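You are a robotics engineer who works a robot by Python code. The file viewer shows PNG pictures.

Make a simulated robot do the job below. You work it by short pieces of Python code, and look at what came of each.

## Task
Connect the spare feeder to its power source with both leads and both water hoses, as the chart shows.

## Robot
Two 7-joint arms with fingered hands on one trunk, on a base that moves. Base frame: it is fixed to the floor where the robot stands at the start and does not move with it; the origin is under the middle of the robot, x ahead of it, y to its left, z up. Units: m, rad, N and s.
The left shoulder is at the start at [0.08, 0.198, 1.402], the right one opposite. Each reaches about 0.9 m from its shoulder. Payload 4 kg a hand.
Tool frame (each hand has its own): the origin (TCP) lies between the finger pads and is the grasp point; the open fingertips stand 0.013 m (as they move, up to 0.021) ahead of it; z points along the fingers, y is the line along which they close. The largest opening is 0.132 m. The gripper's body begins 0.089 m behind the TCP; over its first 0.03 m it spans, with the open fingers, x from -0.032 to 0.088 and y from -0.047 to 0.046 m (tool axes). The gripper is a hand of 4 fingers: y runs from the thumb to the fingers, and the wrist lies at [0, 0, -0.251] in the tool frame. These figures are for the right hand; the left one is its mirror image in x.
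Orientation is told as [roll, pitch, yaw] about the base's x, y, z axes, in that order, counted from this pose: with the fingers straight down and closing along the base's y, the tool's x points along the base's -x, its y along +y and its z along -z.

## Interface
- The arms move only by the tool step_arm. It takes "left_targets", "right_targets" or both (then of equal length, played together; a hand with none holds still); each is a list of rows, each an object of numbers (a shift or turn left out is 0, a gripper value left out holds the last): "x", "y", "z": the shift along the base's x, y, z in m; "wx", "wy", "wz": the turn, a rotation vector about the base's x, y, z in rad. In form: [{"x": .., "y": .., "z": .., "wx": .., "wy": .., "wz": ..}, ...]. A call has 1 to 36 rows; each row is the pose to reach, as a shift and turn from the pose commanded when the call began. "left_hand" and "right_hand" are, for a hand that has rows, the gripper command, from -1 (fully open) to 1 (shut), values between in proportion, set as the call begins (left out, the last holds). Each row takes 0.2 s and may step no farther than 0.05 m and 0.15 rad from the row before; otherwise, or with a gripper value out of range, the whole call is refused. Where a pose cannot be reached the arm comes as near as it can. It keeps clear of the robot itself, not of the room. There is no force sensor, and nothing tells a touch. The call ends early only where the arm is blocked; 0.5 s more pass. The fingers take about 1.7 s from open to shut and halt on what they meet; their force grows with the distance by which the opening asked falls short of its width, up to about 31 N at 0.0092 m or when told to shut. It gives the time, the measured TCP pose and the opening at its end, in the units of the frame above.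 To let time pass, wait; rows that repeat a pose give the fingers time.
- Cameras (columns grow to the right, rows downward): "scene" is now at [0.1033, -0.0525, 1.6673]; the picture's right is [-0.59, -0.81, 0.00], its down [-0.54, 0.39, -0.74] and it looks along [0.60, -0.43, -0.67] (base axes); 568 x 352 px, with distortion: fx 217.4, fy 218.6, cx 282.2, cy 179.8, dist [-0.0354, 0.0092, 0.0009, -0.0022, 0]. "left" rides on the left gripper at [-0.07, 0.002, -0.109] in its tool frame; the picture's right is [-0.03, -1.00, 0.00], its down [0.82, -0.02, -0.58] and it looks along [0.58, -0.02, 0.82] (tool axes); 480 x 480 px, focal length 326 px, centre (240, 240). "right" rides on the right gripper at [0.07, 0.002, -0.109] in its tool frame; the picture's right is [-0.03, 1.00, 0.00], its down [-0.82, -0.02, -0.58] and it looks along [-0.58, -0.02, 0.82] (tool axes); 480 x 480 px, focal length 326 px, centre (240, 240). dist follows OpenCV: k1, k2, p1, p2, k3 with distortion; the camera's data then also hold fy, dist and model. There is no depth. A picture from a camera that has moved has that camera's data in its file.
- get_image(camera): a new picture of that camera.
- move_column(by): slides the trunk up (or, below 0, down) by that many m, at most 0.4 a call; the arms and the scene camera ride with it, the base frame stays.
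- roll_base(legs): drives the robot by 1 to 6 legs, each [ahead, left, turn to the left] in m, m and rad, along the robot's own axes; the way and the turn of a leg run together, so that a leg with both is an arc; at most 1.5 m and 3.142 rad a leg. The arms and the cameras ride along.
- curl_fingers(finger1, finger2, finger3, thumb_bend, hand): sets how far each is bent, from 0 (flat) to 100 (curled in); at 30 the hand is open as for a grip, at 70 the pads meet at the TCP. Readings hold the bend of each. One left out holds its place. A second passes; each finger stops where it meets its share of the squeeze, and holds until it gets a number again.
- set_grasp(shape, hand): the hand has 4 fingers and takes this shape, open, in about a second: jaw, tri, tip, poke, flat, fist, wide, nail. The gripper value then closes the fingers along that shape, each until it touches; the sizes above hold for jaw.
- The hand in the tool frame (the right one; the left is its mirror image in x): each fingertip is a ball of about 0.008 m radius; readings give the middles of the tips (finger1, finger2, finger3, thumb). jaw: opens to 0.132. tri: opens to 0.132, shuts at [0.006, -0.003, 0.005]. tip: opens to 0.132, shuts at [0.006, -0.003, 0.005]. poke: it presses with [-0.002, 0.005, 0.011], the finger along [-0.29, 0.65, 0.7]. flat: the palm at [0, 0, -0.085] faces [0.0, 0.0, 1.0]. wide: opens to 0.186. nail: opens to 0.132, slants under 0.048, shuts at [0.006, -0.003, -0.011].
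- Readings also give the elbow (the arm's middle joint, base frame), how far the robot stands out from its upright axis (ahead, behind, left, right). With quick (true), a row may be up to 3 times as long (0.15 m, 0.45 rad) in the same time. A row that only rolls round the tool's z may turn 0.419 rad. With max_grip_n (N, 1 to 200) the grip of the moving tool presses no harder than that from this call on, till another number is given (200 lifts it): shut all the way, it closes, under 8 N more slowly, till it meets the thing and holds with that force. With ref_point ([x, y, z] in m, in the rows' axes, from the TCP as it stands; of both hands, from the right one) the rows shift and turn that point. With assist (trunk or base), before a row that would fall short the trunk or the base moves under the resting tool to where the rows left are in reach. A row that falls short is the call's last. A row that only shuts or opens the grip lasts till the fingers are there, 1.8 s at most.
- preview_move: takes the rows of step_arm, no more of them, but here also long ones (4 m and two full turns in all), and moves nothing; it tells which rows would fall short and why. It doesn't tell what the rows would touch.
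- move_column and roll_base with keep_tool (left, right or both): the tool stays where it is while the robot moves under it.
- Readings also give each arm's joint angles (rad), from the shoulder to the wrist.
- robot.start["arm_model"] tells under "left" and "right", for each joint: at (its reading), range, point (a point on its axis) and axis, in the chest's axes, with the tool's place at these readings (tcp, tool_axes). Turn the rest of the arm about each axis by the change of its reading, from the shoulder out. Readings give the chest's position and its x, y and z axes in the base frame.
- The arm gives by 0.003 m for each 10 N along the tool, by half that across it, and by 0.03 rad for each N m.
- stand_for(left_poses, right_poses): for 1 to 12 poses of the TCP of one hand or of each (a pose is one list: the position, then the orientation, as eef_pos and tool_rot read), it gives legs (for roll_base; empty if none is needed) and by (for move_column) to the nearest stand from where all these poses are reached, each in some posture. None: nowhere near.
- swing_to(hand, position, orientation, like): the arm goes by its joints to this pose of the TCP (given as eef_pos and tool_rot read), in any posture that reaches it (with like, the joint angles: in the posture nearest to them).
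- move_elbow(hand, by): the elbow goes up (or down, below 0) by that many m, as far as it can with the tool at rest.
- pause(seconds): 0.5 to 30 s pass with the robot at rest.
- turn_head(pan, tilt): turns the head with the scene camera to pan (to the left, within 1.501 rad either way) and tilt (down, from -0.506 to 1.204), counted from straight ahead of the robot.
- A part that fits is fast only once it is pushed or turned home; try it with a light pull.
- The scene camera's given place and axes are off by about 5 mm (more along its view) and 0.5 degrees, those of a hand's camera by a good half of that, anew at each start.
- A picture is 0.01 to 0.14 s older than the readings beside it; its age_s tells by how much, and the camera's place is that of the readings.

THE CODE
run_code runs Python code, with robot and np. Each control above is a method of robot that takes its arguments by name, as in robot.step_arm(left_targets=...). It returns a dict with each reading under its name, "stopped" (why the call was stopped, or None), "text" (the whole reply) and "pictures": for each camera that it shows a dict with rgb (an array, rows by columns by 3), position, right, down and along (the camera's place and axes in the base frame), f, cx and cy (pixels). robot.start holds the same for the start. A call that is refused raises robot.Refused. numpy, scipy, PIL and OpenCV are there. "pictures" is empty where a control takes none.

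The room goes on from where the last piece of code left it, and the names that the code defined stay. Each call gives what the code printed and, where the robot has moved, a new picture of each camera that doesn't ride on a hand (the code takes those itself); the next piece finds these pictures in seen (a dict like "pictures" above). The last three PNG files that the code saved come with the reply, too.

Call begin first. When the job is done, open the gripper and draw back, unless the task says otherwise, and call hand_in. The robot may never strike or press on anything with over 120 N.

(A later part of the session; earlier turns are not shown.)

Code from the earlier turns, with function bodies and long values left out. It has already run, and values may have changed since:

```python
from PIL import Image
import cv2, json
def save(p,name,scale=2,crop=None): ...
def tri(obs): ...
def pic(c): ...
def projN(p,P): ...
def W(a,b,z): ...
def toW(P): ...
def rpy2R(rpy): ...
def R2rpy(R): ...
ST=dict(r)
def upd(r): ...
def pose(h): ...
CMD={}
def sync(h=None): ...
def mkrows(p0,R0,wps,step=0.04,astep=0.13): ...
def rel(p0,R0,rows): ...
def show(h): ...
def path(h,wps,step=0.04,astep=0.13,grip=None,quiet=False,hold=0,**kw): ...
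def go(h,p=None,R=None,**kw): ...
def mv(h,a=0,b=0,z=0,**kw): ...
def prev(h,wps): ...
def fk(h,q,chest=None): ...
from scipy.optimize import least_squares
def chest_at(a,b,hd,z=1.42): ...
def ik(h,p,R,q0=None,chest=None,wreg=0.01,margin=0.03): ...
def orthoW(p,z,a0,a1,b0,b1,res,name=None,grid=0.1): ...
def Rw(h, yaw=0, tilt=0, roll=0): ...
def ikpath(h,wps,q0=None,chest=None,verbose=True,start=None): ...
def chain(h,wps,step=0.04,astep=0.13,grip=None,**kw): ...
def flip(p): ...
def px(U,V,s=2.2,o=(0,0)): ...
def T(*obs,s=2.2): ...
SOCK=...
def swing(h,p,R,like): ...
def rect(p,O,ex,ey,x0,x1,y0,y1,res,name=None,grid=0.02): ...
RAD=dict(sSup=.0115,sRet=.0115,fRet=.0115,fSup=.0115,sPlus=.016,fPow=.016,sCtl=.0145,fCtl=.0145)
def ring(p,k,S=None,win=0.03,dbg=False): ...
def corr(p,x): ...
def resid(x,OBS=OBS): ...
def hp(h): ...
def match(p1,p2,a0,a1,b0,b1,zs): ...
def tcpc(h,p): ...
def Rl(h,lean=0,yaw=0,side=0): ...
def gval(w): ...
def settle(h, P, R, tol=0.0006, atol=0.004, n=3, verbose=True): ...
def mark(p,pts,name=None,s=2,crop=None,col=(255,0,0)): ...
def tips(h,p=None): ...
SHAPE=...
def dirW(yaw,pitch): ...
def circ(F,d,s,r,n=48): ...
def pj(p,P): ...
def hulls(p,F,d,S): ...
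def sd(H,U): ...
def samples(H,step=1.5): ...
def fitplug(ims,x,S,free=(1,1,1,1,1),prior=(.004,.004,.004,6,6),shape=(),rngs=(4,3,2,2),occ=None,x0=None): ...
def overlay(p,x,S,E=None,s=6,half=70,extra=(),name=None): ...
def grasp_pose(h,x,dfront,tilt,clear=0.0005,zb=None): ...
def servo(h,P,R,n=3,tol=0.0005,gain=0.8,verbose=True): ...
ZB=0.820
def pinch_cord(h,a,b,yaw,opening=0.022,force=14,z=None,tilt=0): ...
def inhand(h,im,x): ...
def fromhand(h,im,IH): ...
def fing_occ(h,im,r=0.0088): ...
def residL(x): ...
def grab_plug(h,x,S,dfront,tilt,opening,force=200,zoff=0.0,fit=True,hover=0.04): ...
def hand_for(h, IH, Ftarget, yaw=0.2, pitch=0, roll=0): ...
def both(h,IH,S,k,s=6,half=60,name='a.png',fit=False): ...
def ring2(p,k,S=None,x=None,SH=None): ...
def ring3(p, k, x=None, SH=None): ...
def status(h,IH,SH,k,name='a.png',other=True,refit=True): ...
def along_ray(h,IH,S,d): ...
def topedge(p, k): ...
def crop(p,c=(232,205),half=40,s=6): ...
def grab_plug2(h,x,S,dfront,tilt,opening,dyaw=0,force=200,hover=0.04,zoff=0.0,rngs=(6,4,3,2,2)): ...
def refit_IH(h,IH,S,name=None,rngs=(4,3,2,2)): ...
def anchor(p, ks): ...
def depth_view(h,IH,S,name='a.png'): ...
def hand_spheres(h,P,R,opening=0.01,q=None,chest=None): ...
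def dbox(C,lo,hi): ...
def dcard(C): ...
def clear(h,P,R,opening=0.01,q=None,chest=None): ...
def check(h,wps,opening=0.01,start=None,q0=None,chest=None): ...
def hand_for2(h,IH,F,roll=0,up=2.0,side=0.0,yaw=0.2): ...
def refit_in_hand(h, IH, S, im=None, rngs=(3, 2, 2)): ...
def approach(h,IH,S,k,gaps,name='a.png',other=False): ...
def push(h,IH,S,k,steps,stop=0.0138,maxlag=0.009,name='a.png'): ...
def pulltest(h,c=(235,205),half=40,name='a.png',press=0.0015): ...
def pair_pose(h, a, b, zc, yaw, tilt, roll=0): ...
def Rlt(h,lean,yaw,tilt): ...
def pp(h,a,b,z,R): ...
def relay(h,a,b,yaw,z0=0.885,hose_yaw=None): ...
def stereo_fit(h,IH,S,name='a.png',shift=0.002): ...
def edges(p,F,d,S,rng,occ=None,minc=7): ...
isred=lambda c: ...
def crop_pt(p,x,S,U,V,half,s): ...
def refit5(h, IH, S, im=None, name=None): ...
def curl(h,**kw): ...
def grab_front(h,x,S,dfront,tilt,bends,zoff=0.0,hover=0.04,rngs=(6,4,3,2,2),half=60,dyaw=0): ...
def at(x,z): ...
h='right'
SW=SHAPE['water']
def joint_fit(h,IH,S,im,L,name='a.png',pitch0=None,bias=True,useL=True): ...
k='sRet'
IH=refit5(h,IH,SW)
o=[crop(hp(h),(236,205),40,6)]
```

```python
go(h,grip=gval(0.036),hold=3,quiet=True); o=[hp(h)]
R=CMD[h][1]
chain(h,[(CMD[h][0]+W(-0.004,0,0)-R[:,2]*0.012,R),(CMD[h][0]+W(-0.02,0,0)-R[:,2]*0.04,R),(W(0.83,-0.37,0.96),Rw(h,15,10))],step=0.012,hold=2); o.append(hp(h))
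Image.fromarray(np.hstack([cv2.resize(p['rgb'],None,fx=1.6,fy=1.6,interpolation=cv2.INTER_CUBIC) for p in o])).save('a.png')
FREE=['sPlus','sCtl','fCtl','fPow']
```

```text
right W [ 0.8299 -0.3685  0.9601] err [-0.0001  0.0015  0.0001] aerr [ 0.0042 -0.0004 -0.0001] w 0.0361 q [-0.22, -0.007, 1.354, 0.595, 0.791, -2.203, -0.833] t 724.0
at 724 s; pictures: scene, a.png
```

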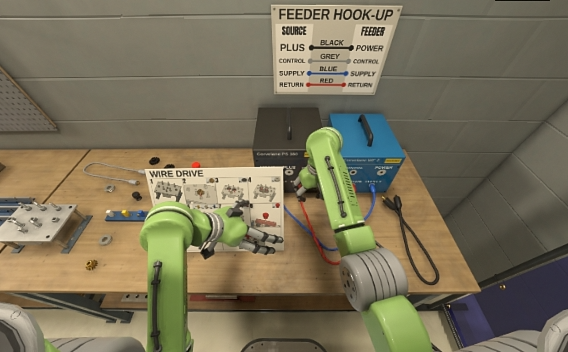

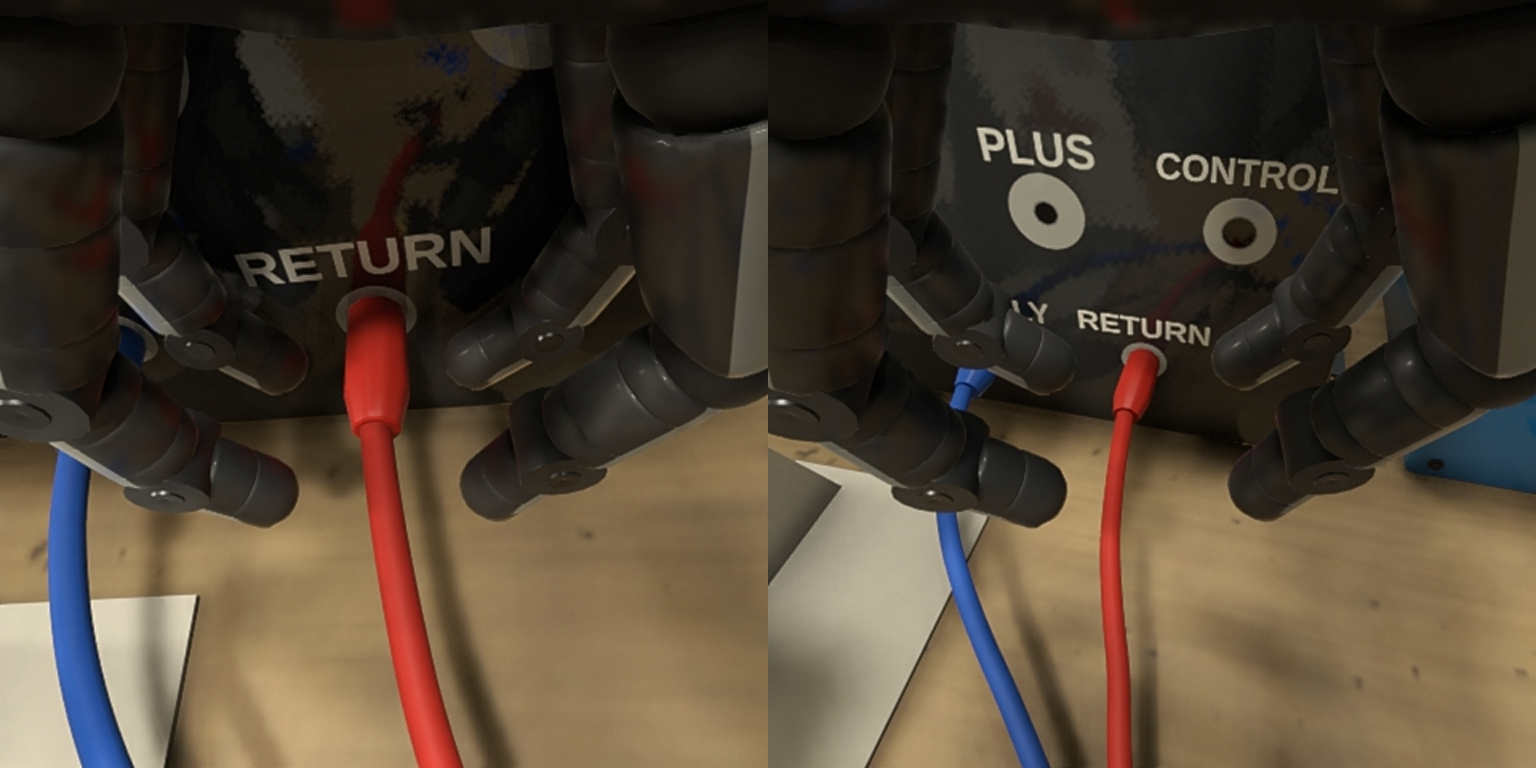

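```python
chain(h,[(W(0.835,-0.385,0.965),Rw(h,22,6))],grip=gval(0.075),step=0.012,hold=4); im=anchor(hp(h),FREE)
for k_ in('sPlus','sCtl'): print(k_,ring2(hp(h),k_))
os_=[]
COL=None
for k_ in('sSup','sRet'):
    x=np.r_[SOCK[k_],0,0]; x2,_,e,E=fitplug([im],x,SW,free=(1,0,0,0,0),rngs=(3,2,2),occ=[fing_occ(h,im)]); print(k_,np.round((x2-x)*1000,1),e)
    os_.append(overlay(im,x,SW,E[0],half=40,s=8))
Image.fromarray(np.hstack(os_)).save('a.png'); save(im,'b.png',2)
```

```text
right W [ 0.8365 -0.3852  0.9642] err [ 0.0015 -0.0002 -0.0008] aerr [0.0042 0.0003 0.0004] w 0.0742 q [-0.182, 0.101, 1.318, 0.504, 0.86, -2.29, -0.932] t 725.3
 anchor ['sPlus', 'sCtl'] [ 0.6 -2.   0.8]
sPlus (array([ 0.9359, -0.2989,  0.9502]), np.float64(0.016725162469772792), 90, np.float64(0.08645214989281769))
sCtl (array([ 0.9361, -0.3788,  0.9501]), np.float64(0.014176062714362572), 90, np.float64(0.06218928764616116))
sSup [-0.2  0.   0.   0.   0. ] 0.3608699498230976
sRet [-0.4  0.   0.   0.   0. ] 0.34335624714043433
at 725 s; pictures: scene, a.png, b.png
```

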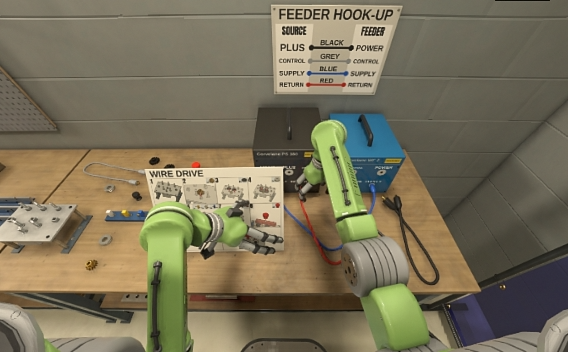

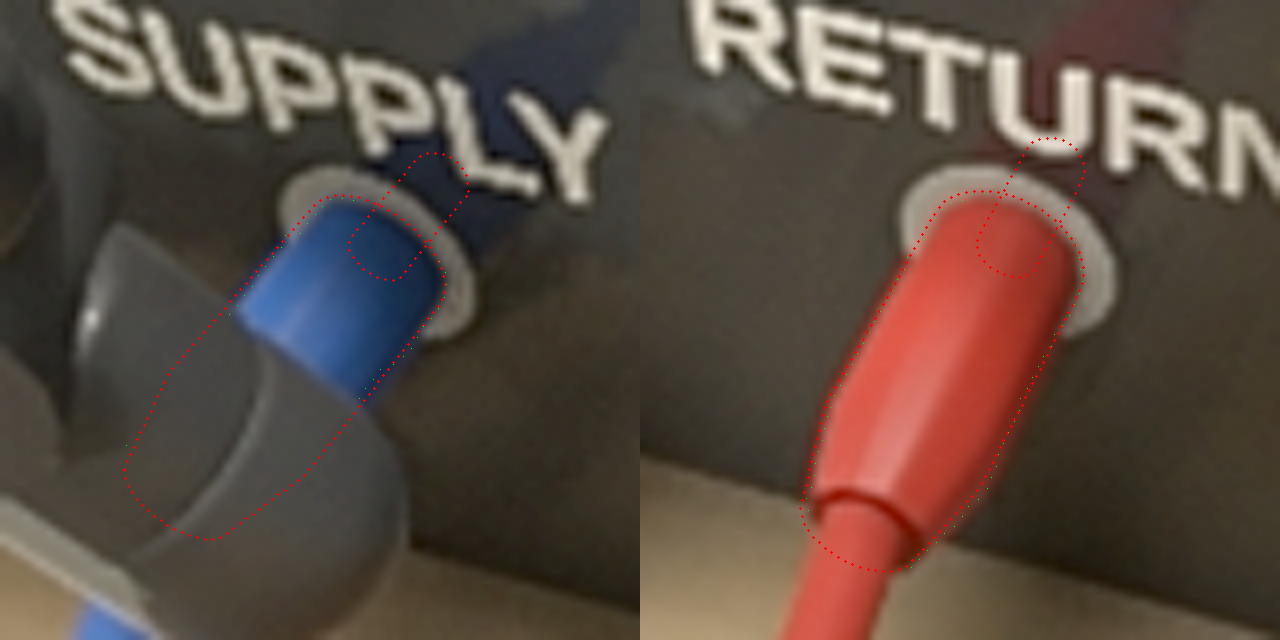

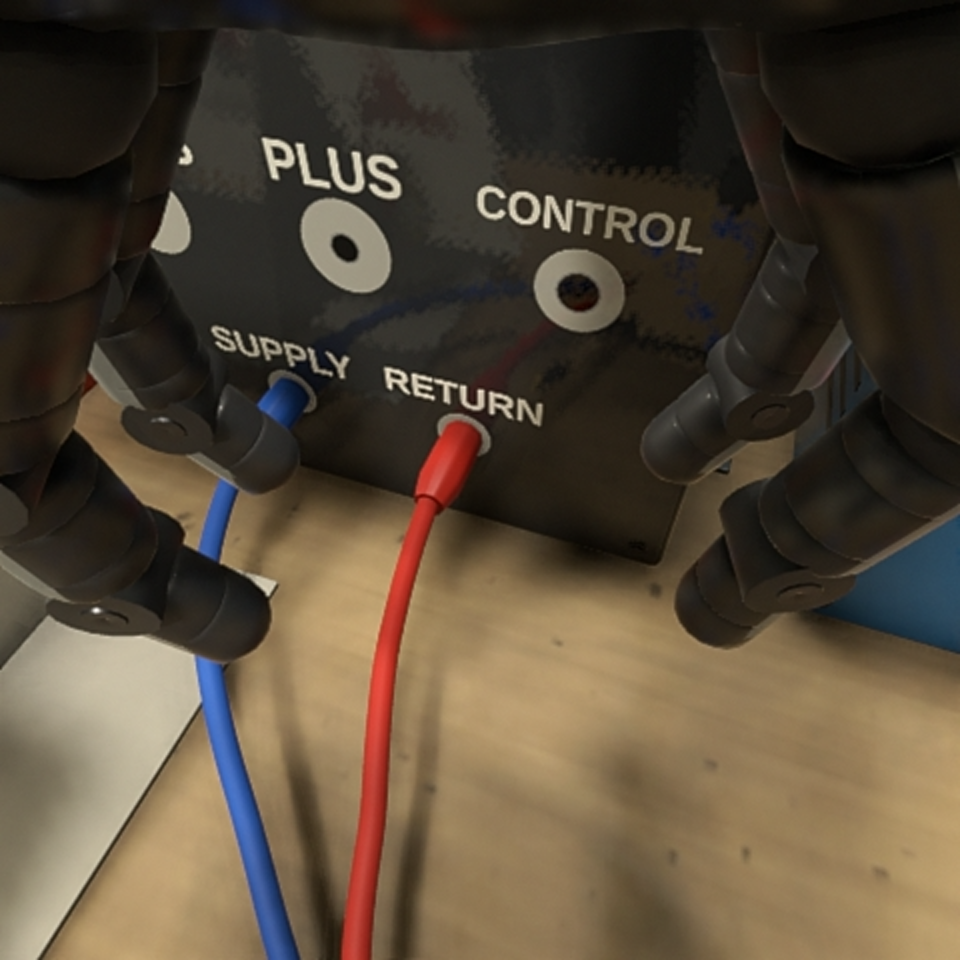

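```python
RAD['sPlus']=RAD['fPow']=0.0167
wp=[(W(0.79,-0.45,0.98),Rw(h,5,8))]; check(h,wp,0.075); chain(h,wp,step=0.02)
r=upd(robot.move_column(by=0.03)); r=upd(robot.roll_base(legs=[[0,-0.27,0]])); sync(); print(toW(ST['chest position']),ST['robot x, y, heading']); show('right')
wp=[(W(0.83,-0.745,0.93),Rw(h,0,0))]; check(h,wp,0.1); chain(h,wp,step=0.02,grip=gval(0.1),hold=3)
im=hp(h); save(im,'a.png',2); orthoW(im,ZB+0.013,0.72,0.96,-0.86,-0.62,0.00025,'b.png',grid=0.02); save(pic('scene'),'c.png',2.4)
```

```text
0 [-0.07 -0.23  1.59  0.63  0.88 -2.35 -0.71] ik 0.0000 {'card': (0.047, 'finger')}
right W [ 0.789  -0.4497  0.9785] err [-0.001   0.0003 -0.0015] aerr [-0.0005 -0.0054  0.0016] w 0.0743 q [-0.073, -0.213, 1.532, 0.724, 0.942, -2.44, -0.649] t 726.8
[ 0.2515 -0.5576  1.319 ] [0.0443, -0.6083, -0.35]
right W [ 0.7895 -0.7224  1.0084] err [0. 0. 0.] aerr [0. 0. 0.] w 0.0743 q [-0.073, -0.209, 1.543, 0.712, 0.948, -2.445, -0.646] t 730.0
0 [-0.02  0.15  1.14  0.52  0.83 -2.28 -0.72] ik 0.0000 {}
right W [ 0.8281 -0.7477  0.9288] err [-0.0019 -0.0027 -0.0012] aerr [ 0.004 -0.002 -0.002] w 0.0988 q [-0.023, 0.129, 1.173, 0.513, 0.833, -2.283, -0.719] t 731.7
at 732 s; pictures: scene, a.png, b.png, c.png
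```

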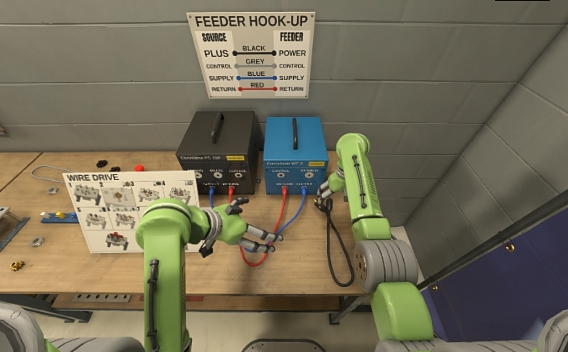

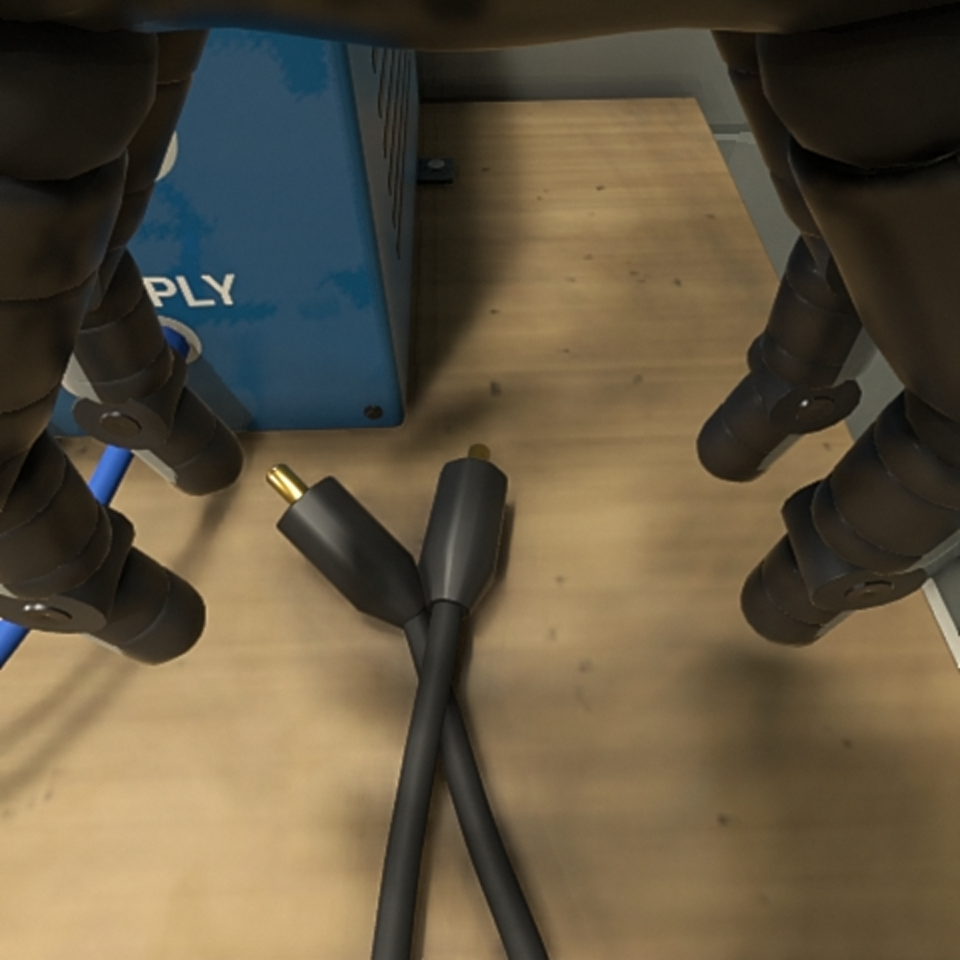

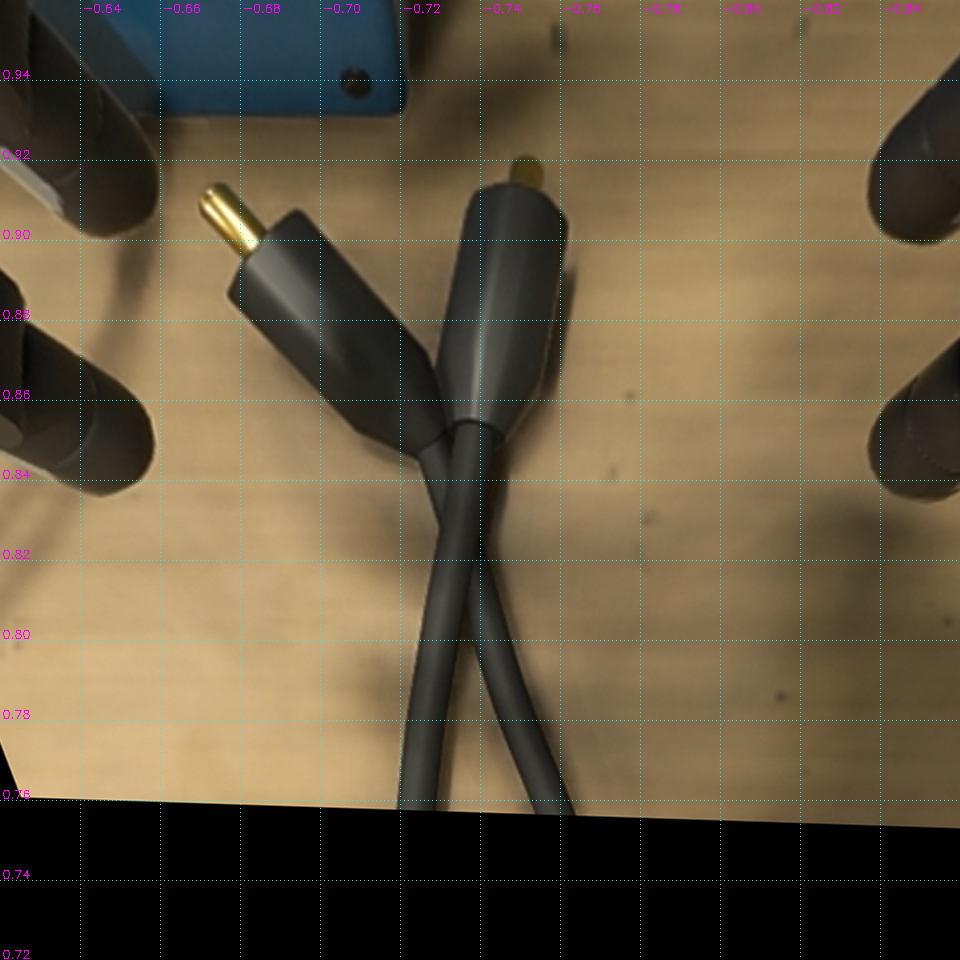

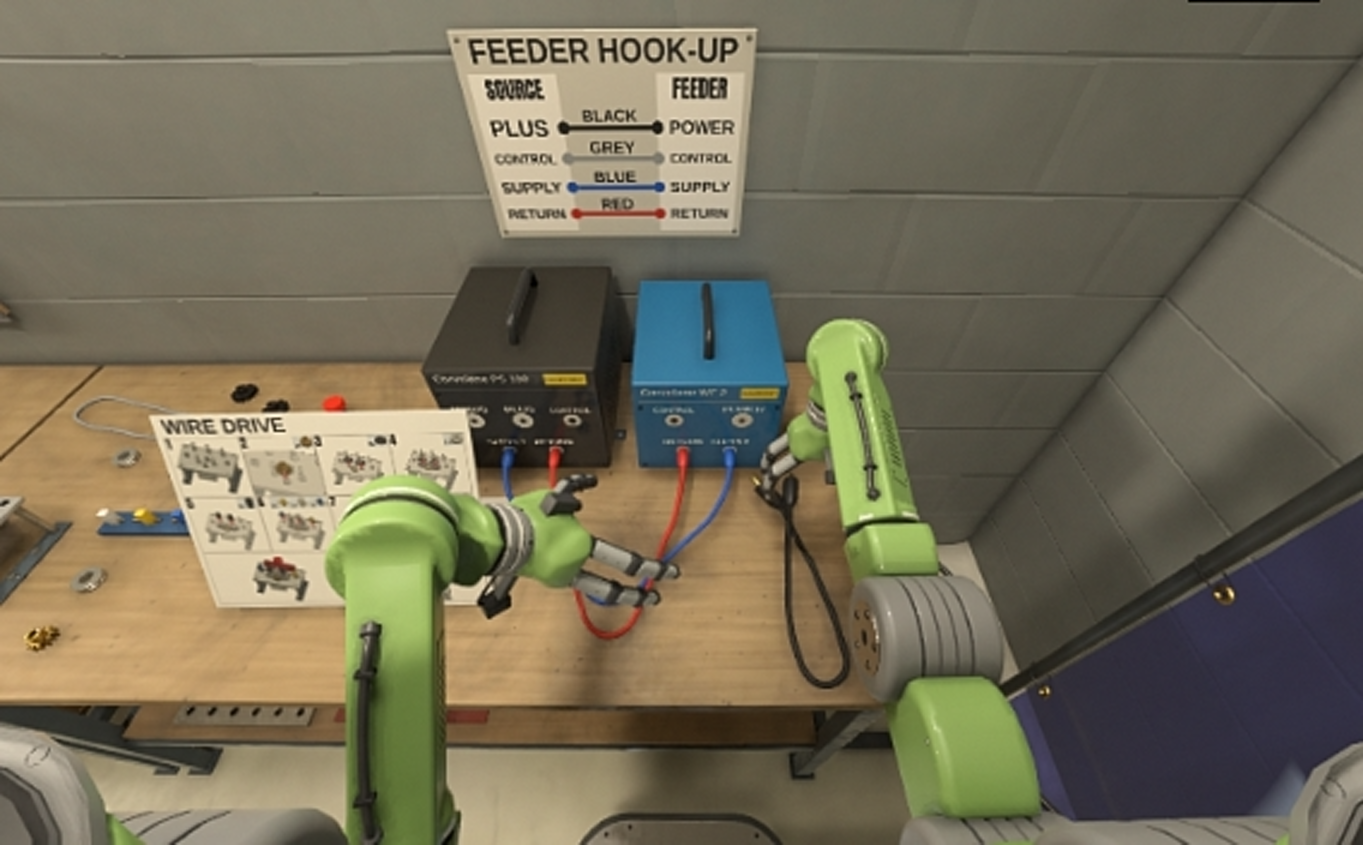

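```python
IMB1=im
chain(h,[(W(0.745,-0.735,0.90),Rw(h,0,4))],step=0.02,grip=gval(0.07),hold=3)
im=hp(h); IMB2=im; save(im,'a.png',2); orthoW(im,ZB+0.006,0.66,0.90,-0.86,-0.62,0.00025,'b.png',grid=0.02);
```

```text
right W [ 0.745  -0.7365  0.9003] err [-0.     -0.0015  0.0003] aerr [-0.002  -0.0012 -0.0011] w 0.0705 q [-0.058, -0.41, 1.4, 0.859, 0.787, -2.222, -0.726] t 733.4
at 733 s; pictures: scene, a.png, b.png
```

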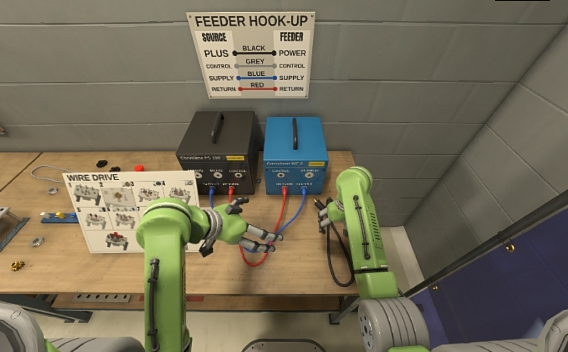

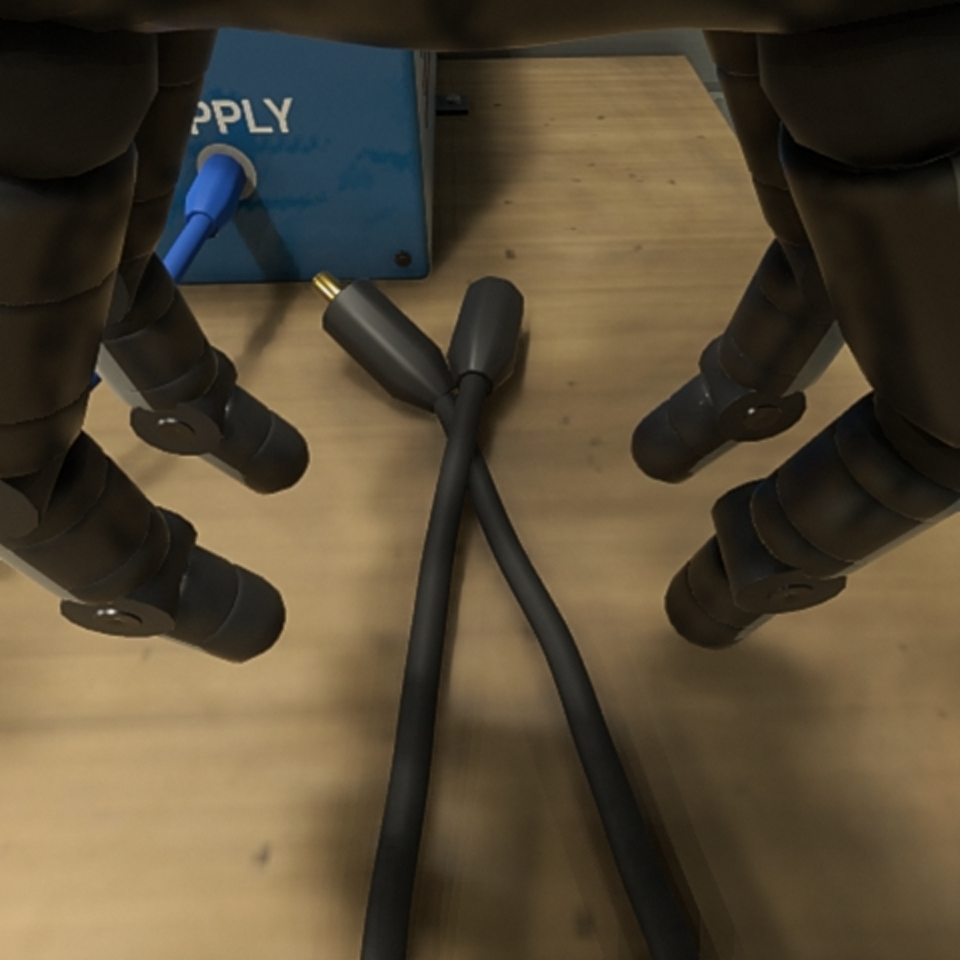

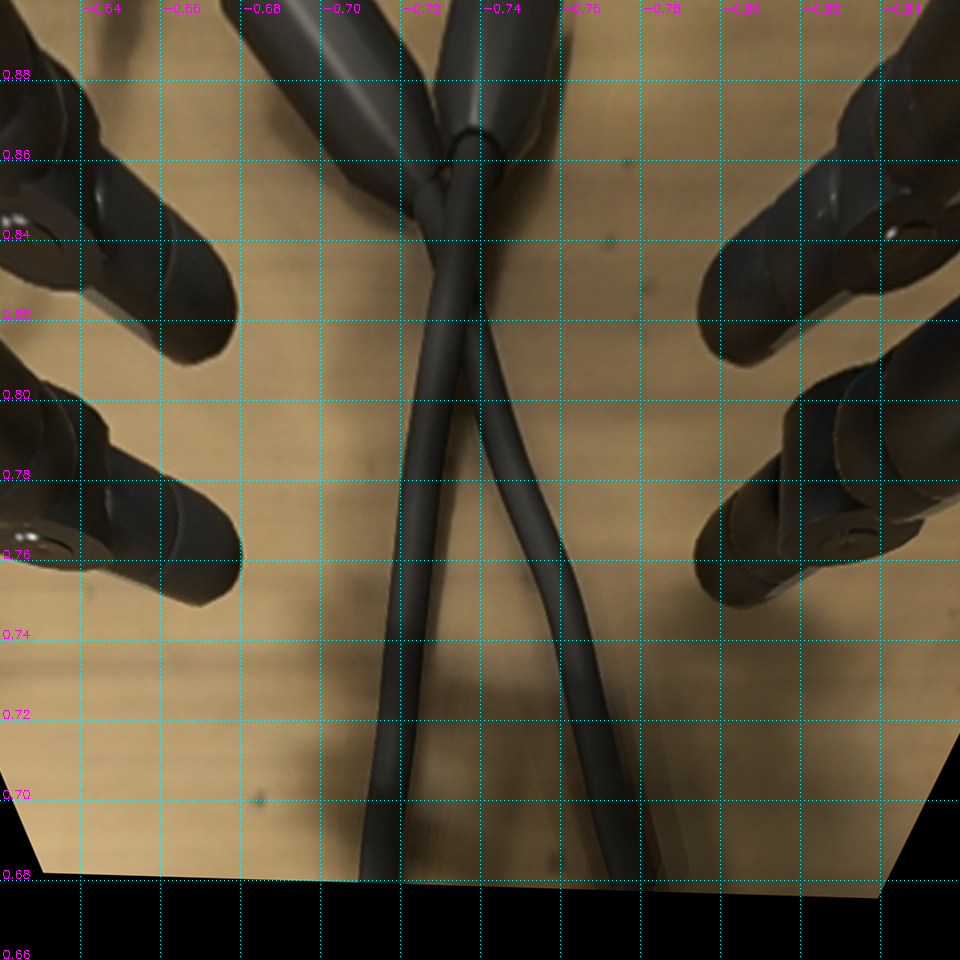

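```python
COL=None
SB=dict(SHAPE['black']); a1,a2=dict(IMB1),dict(IMB2); a1['pin']=a2['pin']=True
xL=np.array([0.896,-0.686,0.833,43,0]); xT=np.array([0.903,-0.749,0.833,-11,-5])
xL,SB1,e,E=fitplug([a1,a2],xL,SB,prior=(.004,.004,.0007,6,4),shape=('R','L1','L2','r2','rp','Lp'),rngs=(6,4,3,2,2)); print(xL,SB1,e)
xT,_,e,E2=fitplug([a1,a2],xT,SB1,prior=(.004,.004,.002,6,6),rngs=(6,4,3,2,2)); print(xT,e)
Image.fromarray(np.vstack([np.hstack([overlay(a1,xL,SB1,E[0],half=60,s=5),overlay(a2,xL,SB1,E[1],half=60,s=5)]),np.hstack([overlay(a1,xT,SB1,E2[0],half=60,s=5),overlay(a2,xT,SB1,E2[1],half=60,s=5)])])).save('a.png')
```

```text
[ 0.8896 -0.6894  0.8429 47.16   20.9352] {'R': np.float64(0.01324959473117766), 'L1': np.float64(0.03905942611534725), 'L2': np.float64(0.07423265761749297), 'r2': np.float64(-1.999089982092344e-07), 'rp': np.float64(-0.0017670339930286089), 'Lp': np.float64(1.0327226435119605)} 0.2733181258672346
[  0.9062  -0.7493   0.8297 -11.4001  -2.1505] 0.393558095792514
at 733 s; pictures: a.png
```

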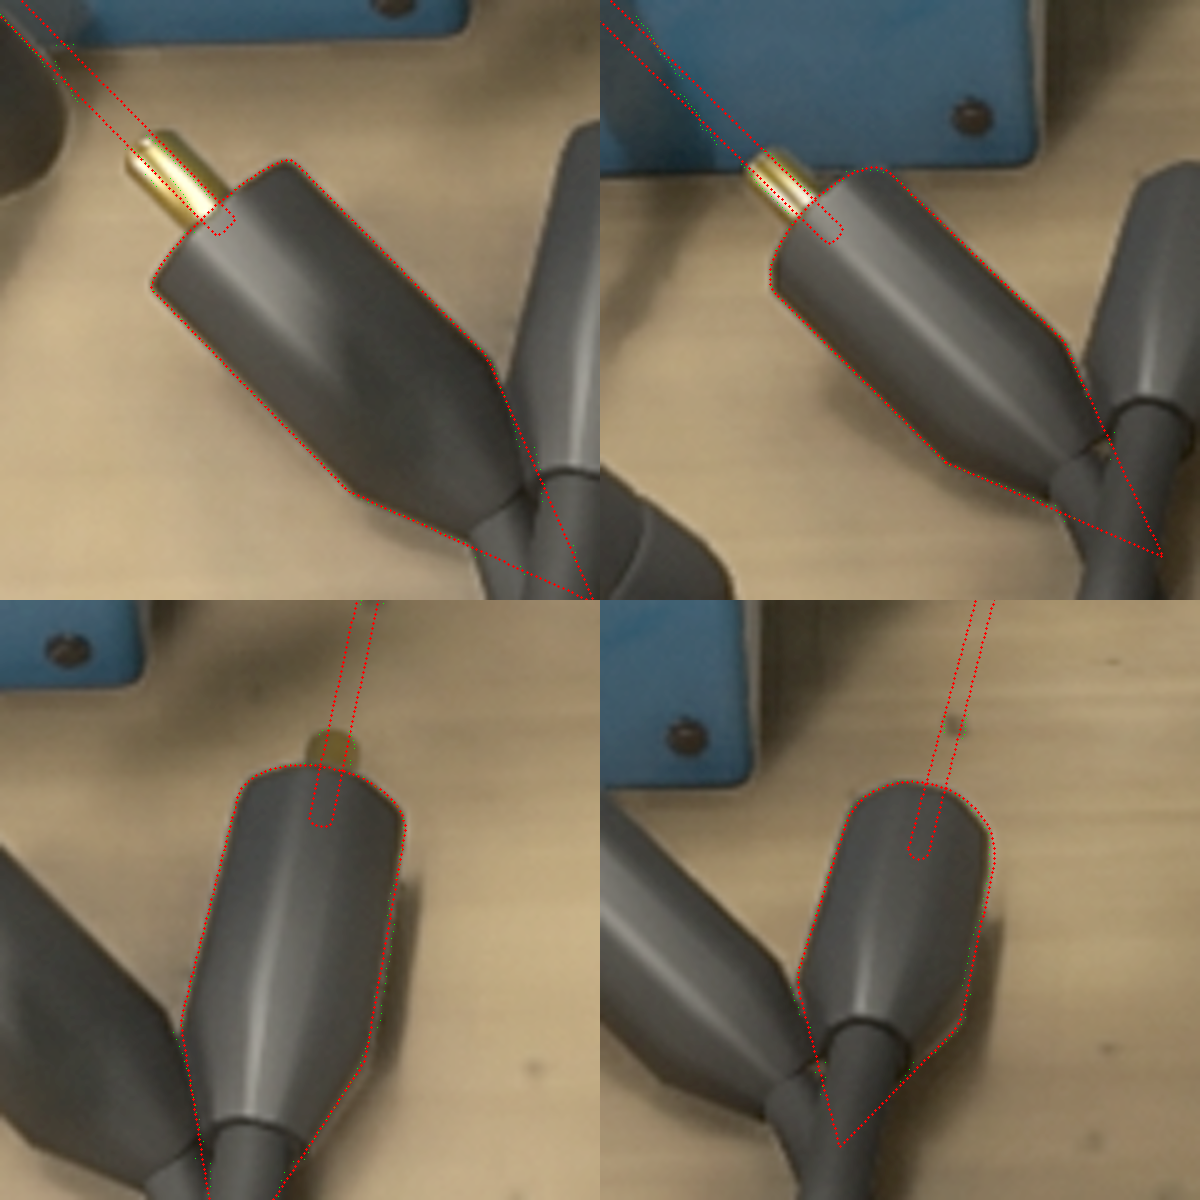

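```python
SB={'R':0.013,'L1':0.039,'L2':0.055,'r2':0.0066,'rp':0.0042,'Lp':0.015}
im=pinch_cord(h,0.735,-0.7195,-6,opening=0.02,force=18,z=ZB+0.0125); o=[im,hp(h)]
chain(h,[(W(0.735,-0.7195,0.862),Rw(h,-6,3))],step=0.006,hold=2); o.append(hp(h)); print(ST[h+'_fingertips'])
Image.fromarray(np.hstack([p['rgb'] for p in o])).save('a.png'); save(hp('left'),'b.png',1.6)
```

```text
right W [ 0.7371 -0.7218  0.8346] err [ 0.0021 -0.0023  0.0021] aerr [-0.0034 -0.0037  0.0017] w 0.0198 q [-0.094, -0.33, 1.246, 0.771, 0.7, -2.075, -0.675] t 737.1
[[0.0174, 0.0115, 0.0058], [-0.0175, 0.0116, 0.0076], [-0.0182, -0.0126, 0.0072], [0.0191, -0.0117, 0.0071]]
right W [ 0.7352 -0.7221  0.8598] err [ 0.0002 -0.0026 -0.0022] aerr [ 0.0008 -0.0017  0.0008] w 0.0006 q [-0.098, -0.417, 1.328, 0.845, 0.709, -2.101, -0.654] t 740.3
[[0.0178, 0.0111, 0.0053], [-0.0175, 0.0116, 0.0076], [-0.0182, -0.0126, 0.0072], [0.0186, -0.0111, 0.0073]]
at 740 s; pictures: scene, a.png, b.png
```

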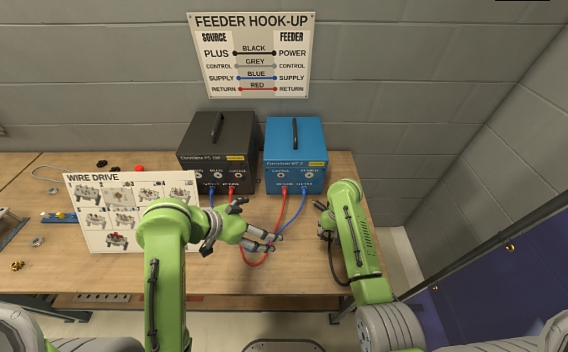

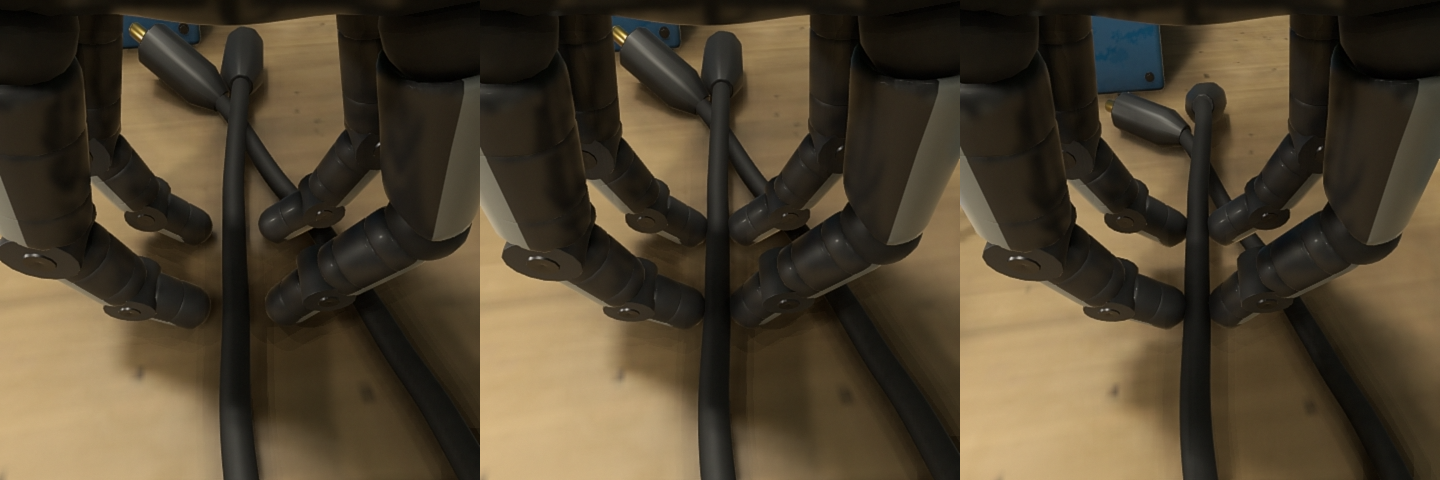

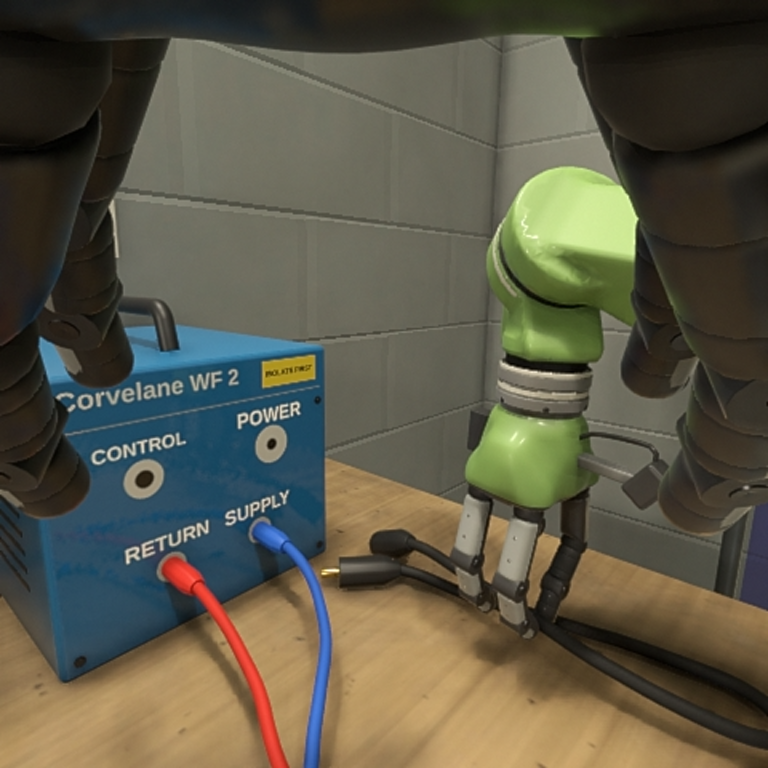

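```python
chain(h,[(W(0.737,-0.722,0.875),Rw(h,-7,3)),(W(0.755,-0.79,0.875),Rw(h,-15,3))],step=0.008,astep=0.05,hold=2); o=[hp(h)]
chain(h,[(W(0.735,-0.788,0.86),Rw(h,-14,2)),(W(0.718,-0.784,0.849),Rw(h,-14,0))],step=0.005,hold=2); o.append(hp(h))
Image.fromarray(np.hstack([cv2.resize(p['rgb'],None,fx=1.5,fy=1.5,interpolation=cv2.INTER_CUBIC) for p in o])).save('a.png'); save(hp('left'),'b.png',1.6)
```

```text
right W [ 0.7538 -0.7929  0.8751] err [-0.0012 -0.0029  0.0001] aerr [0.0011 0.0001 0.0039] w 0.0006 q [0.072, -0.326, 1.321, 0.796, 0.74, -2.157, -0.637] t 743.1
right W [ 0.7197 -0.7887  0.8484] err [ 0.0017 -0.0047 -0.0006] aerr [ 0.0015  0.0017 -0.0007] w 0.0006 q [0.072, -0.438, 1.33, 0.841, 0.747, -2.152, -0.654] t 745.8
at 746 s; pictures: scene, a.png, b.png
```

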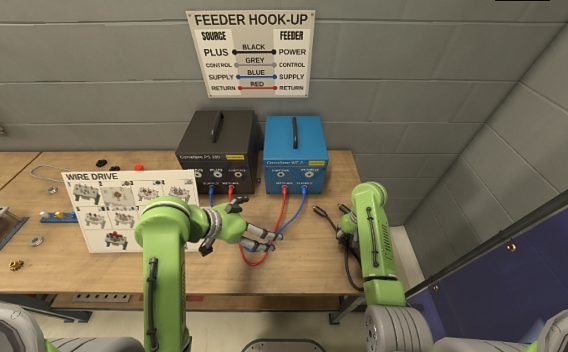

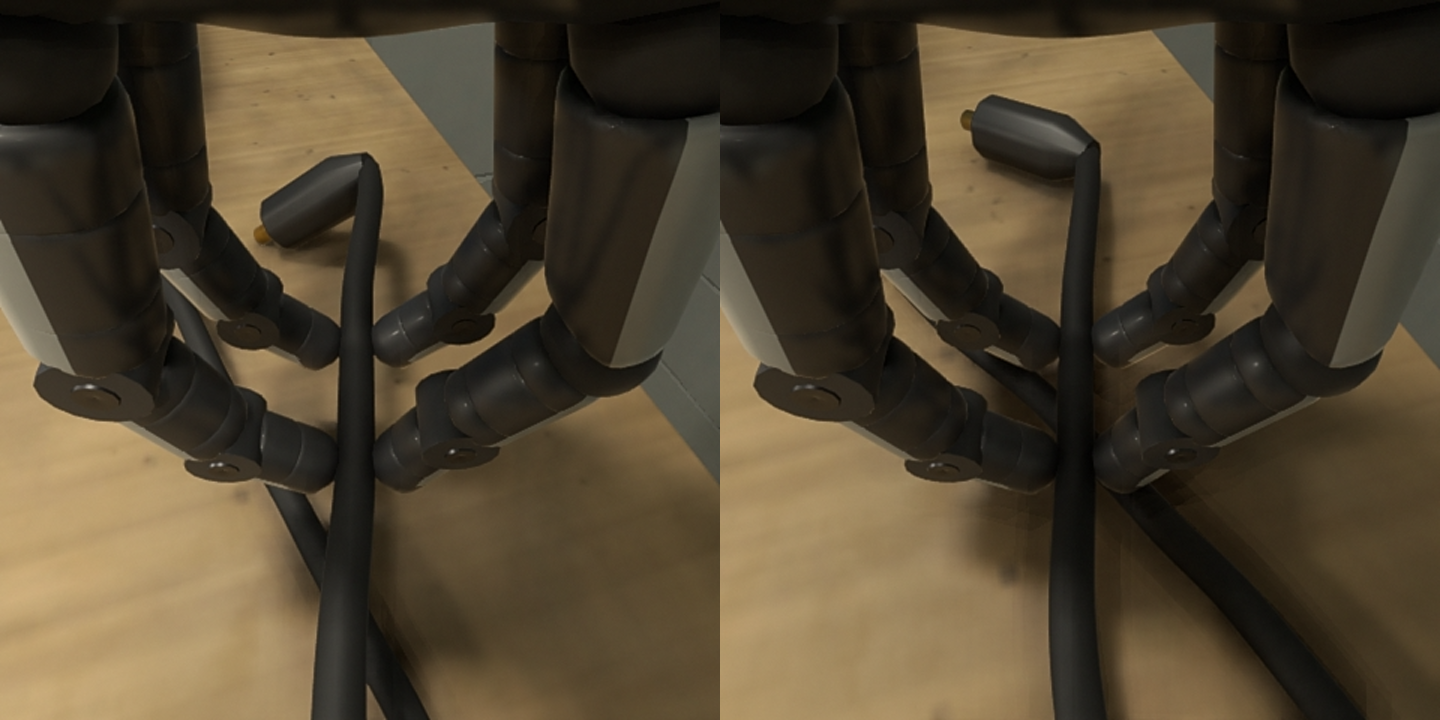

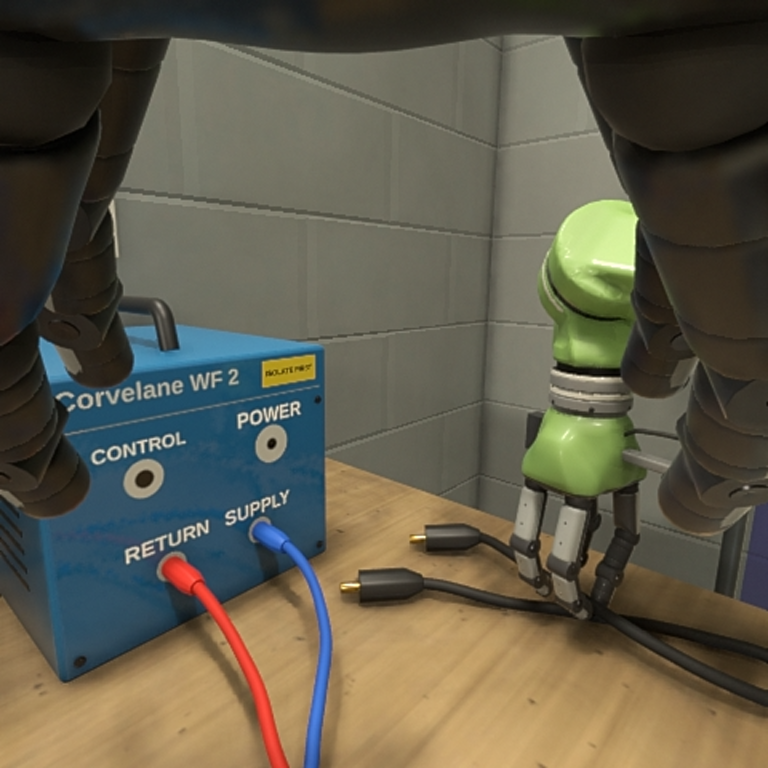

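```python
go(h,grip=gval(0.03),hold=3,quiet=True,max_grip_n=200)
chain(h,[(W(0.72,-0.784,0.885),Rw(h,-12,0)),(W(0.76,-0.785,0.895),Rw(h,-8,2))],step=0.015,hold=1,quiet=True); go(h,grip=gval(0.09),hold=3); a1=hp(h)
chain(h,[(W(0.83,-0.785,0.895),Rw(h,-8,2))],step=0.015,hold=3); a2=hp(h)
Image.fromarray(np.hstack([cv2.resize(p['rgb'],None,fx=1.5,fy=1.5,interpolation=cv2.INTER_CUBIC) for p in (a1,a2)])).save('a.png')
orthoW(a1,ZB+0.012,0.70,0.94,-0.88,-0.64,0.00025,'b.png',grid=0.02);
```

```text
right W [ 0.7592 -0.7872  0.8955] err [-0.0008 -0.0022  0.0005] aerr [ 0.0006 -0.0032 -0.0003] w 0.0865 q [0.063, -0.295, 1.365, 0.756, 0.799, -2.238, -0.696] t 751.1
right W [ 0.8285 -0.788   0.8945] err [-0.0015 -0.003  -0.0005] aerr [ 0.0006 -0.0032 -0.0003] w 0.0865 q [0.054, 0.084, 1.129, 0.553, 0.738, -2.14, -0.747] t 752.8
at 753 s; pictures: scene, a.png, b.png
```

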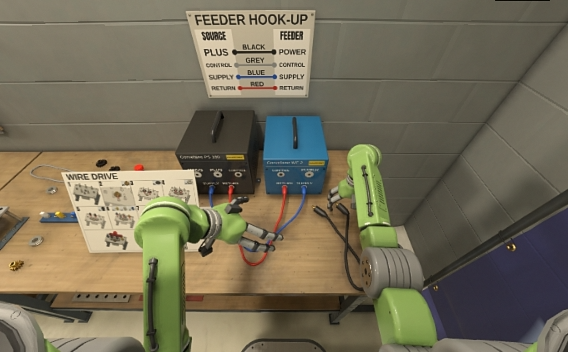

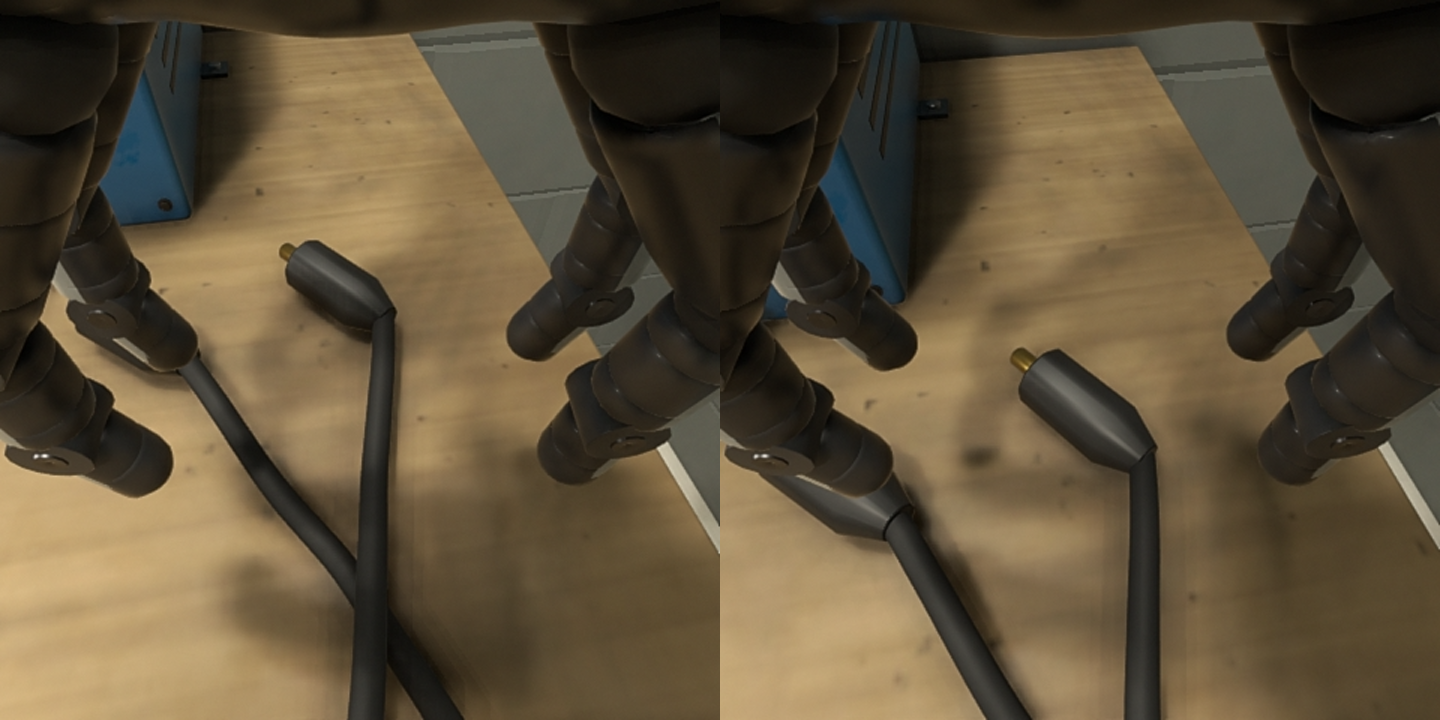

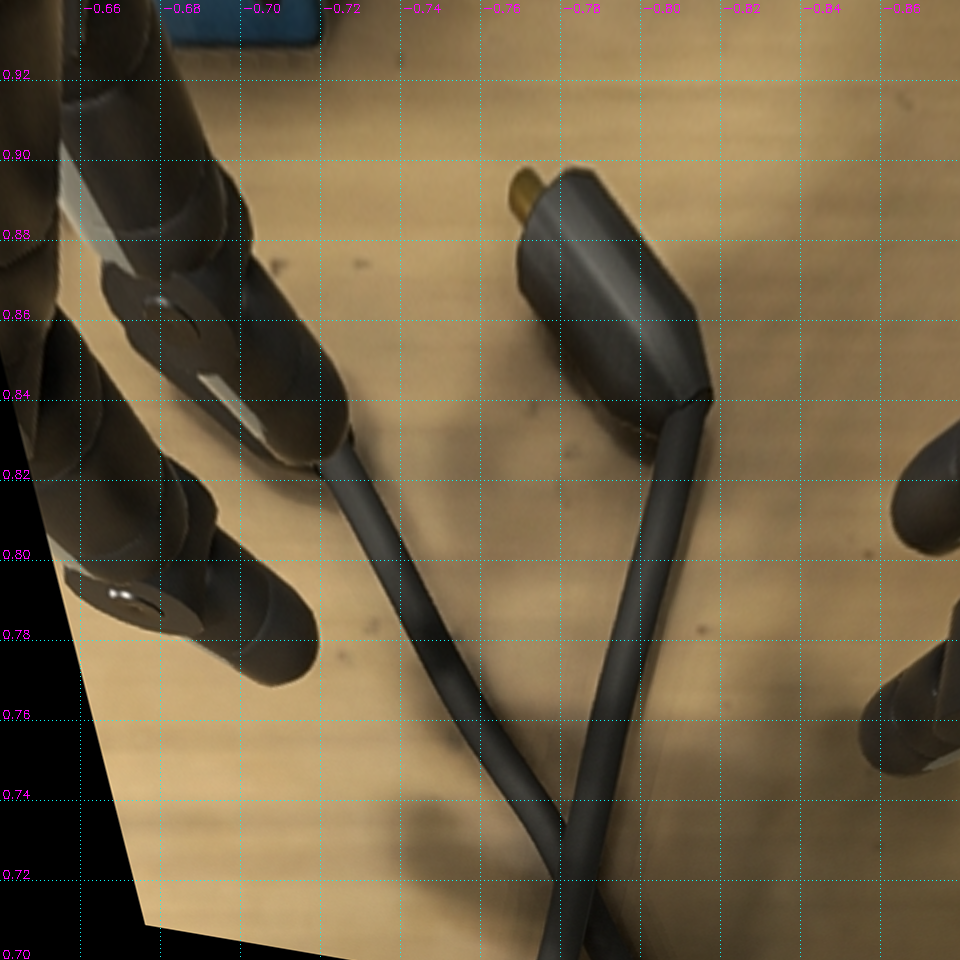

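```python
def fitplug(ims,x,S,free=(1,1,1,1,1),prior=(.004,.004,.004,6,6),shape=(),rngs=(4,3,2,2),occ=None,x0=None):
    x=np.array(x,float); x0=x.copy() if x0 is None else np.array(x0,float); S=dict(S); S0=dict(S); fr=np.array(free,bool); sc=np.array([.001,.001,.001,1,1])
    def unpack(v):
        y=x.copy(); y[fr]=v[:fr.sum()]*sc[fr]; S2=dict(S)
        for k,u in zip(shape,v[fr.sum():]): S2[k]=float(u)*.001
        return y,S2
    for rng in rngs:
        E=[edges(p,W(*x[:3]),dirW(*x[3:]),S,rng,None if occ is None else occ[i]) for i,p in enumerate(ims)]
        def f(v):
            y,S2=unpack(v); r=[]
            for p,e in zip(ims,E):
                for H,U in zip(hulls(p,W(*y[:3]),dirW(*y[3:]),S2),e):
                    if len(U): r.append(sd(H,U))
            return np.r_[np.concatenate(r),(y-x0)/np.array(prior),[(S2[k]-S0[k])/(0.12*S0[k]) for k in shape]]
        v0=np.r_[x[fr]/sc[fr],[S[k]*1000 for k in shape]]
        s=least_squares(lambda u:f(v0+u-10),np.full(len(v0),10.),loss='soft_l1',f_scale=0.35,diff_step=1e-3,x_scale=1.0,bounds=(0,20))
        x,S=unpack(v0+s.x-10)
    return x,S,float(np.median(abs(s.fun))),E
a1['pin']=a2['pin']=True
xT=np.array([0.880,-0.780,0.833,35,0])
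xT,_,e,E=fitplug([a1,a2],xT,SB,free=(1,1,0,1,0),rngs=(8,6,4,3)); print(xT,e)
xT,SB1,e,E=fitplug([a1,a2],xT,SB,prior=(.004,.004,.001,6,3),shape=('R','L1','L2','r2','rp','Lp'),rngs=(3,2,2,2)); print(xT,SB1,e)
Image.fromarray(np.hstack([overlay(a1,xT,SB1,E[0],half=60,s=6),overlay(a2,xT,SB1,E[1],half=60,s=6)])).save('a.png')
```

```text
[ 0.8794 -0.7792  0.833  36.7292  0.    ] 0.44585742840590115
[ 0.8785 -0.7797  0.8332 35.2133 -2.5416] {'R': 0.013223420632234558, 'L1': 0.039056637863265825, 'L2': 0.055321554249541126, 'r2': 0.006665958363977449, 'rp': 0.004338583527523726, 'Lp': 0.016813006682635256} 0.10055326918700302
at 753 s; pictures: a.png
```

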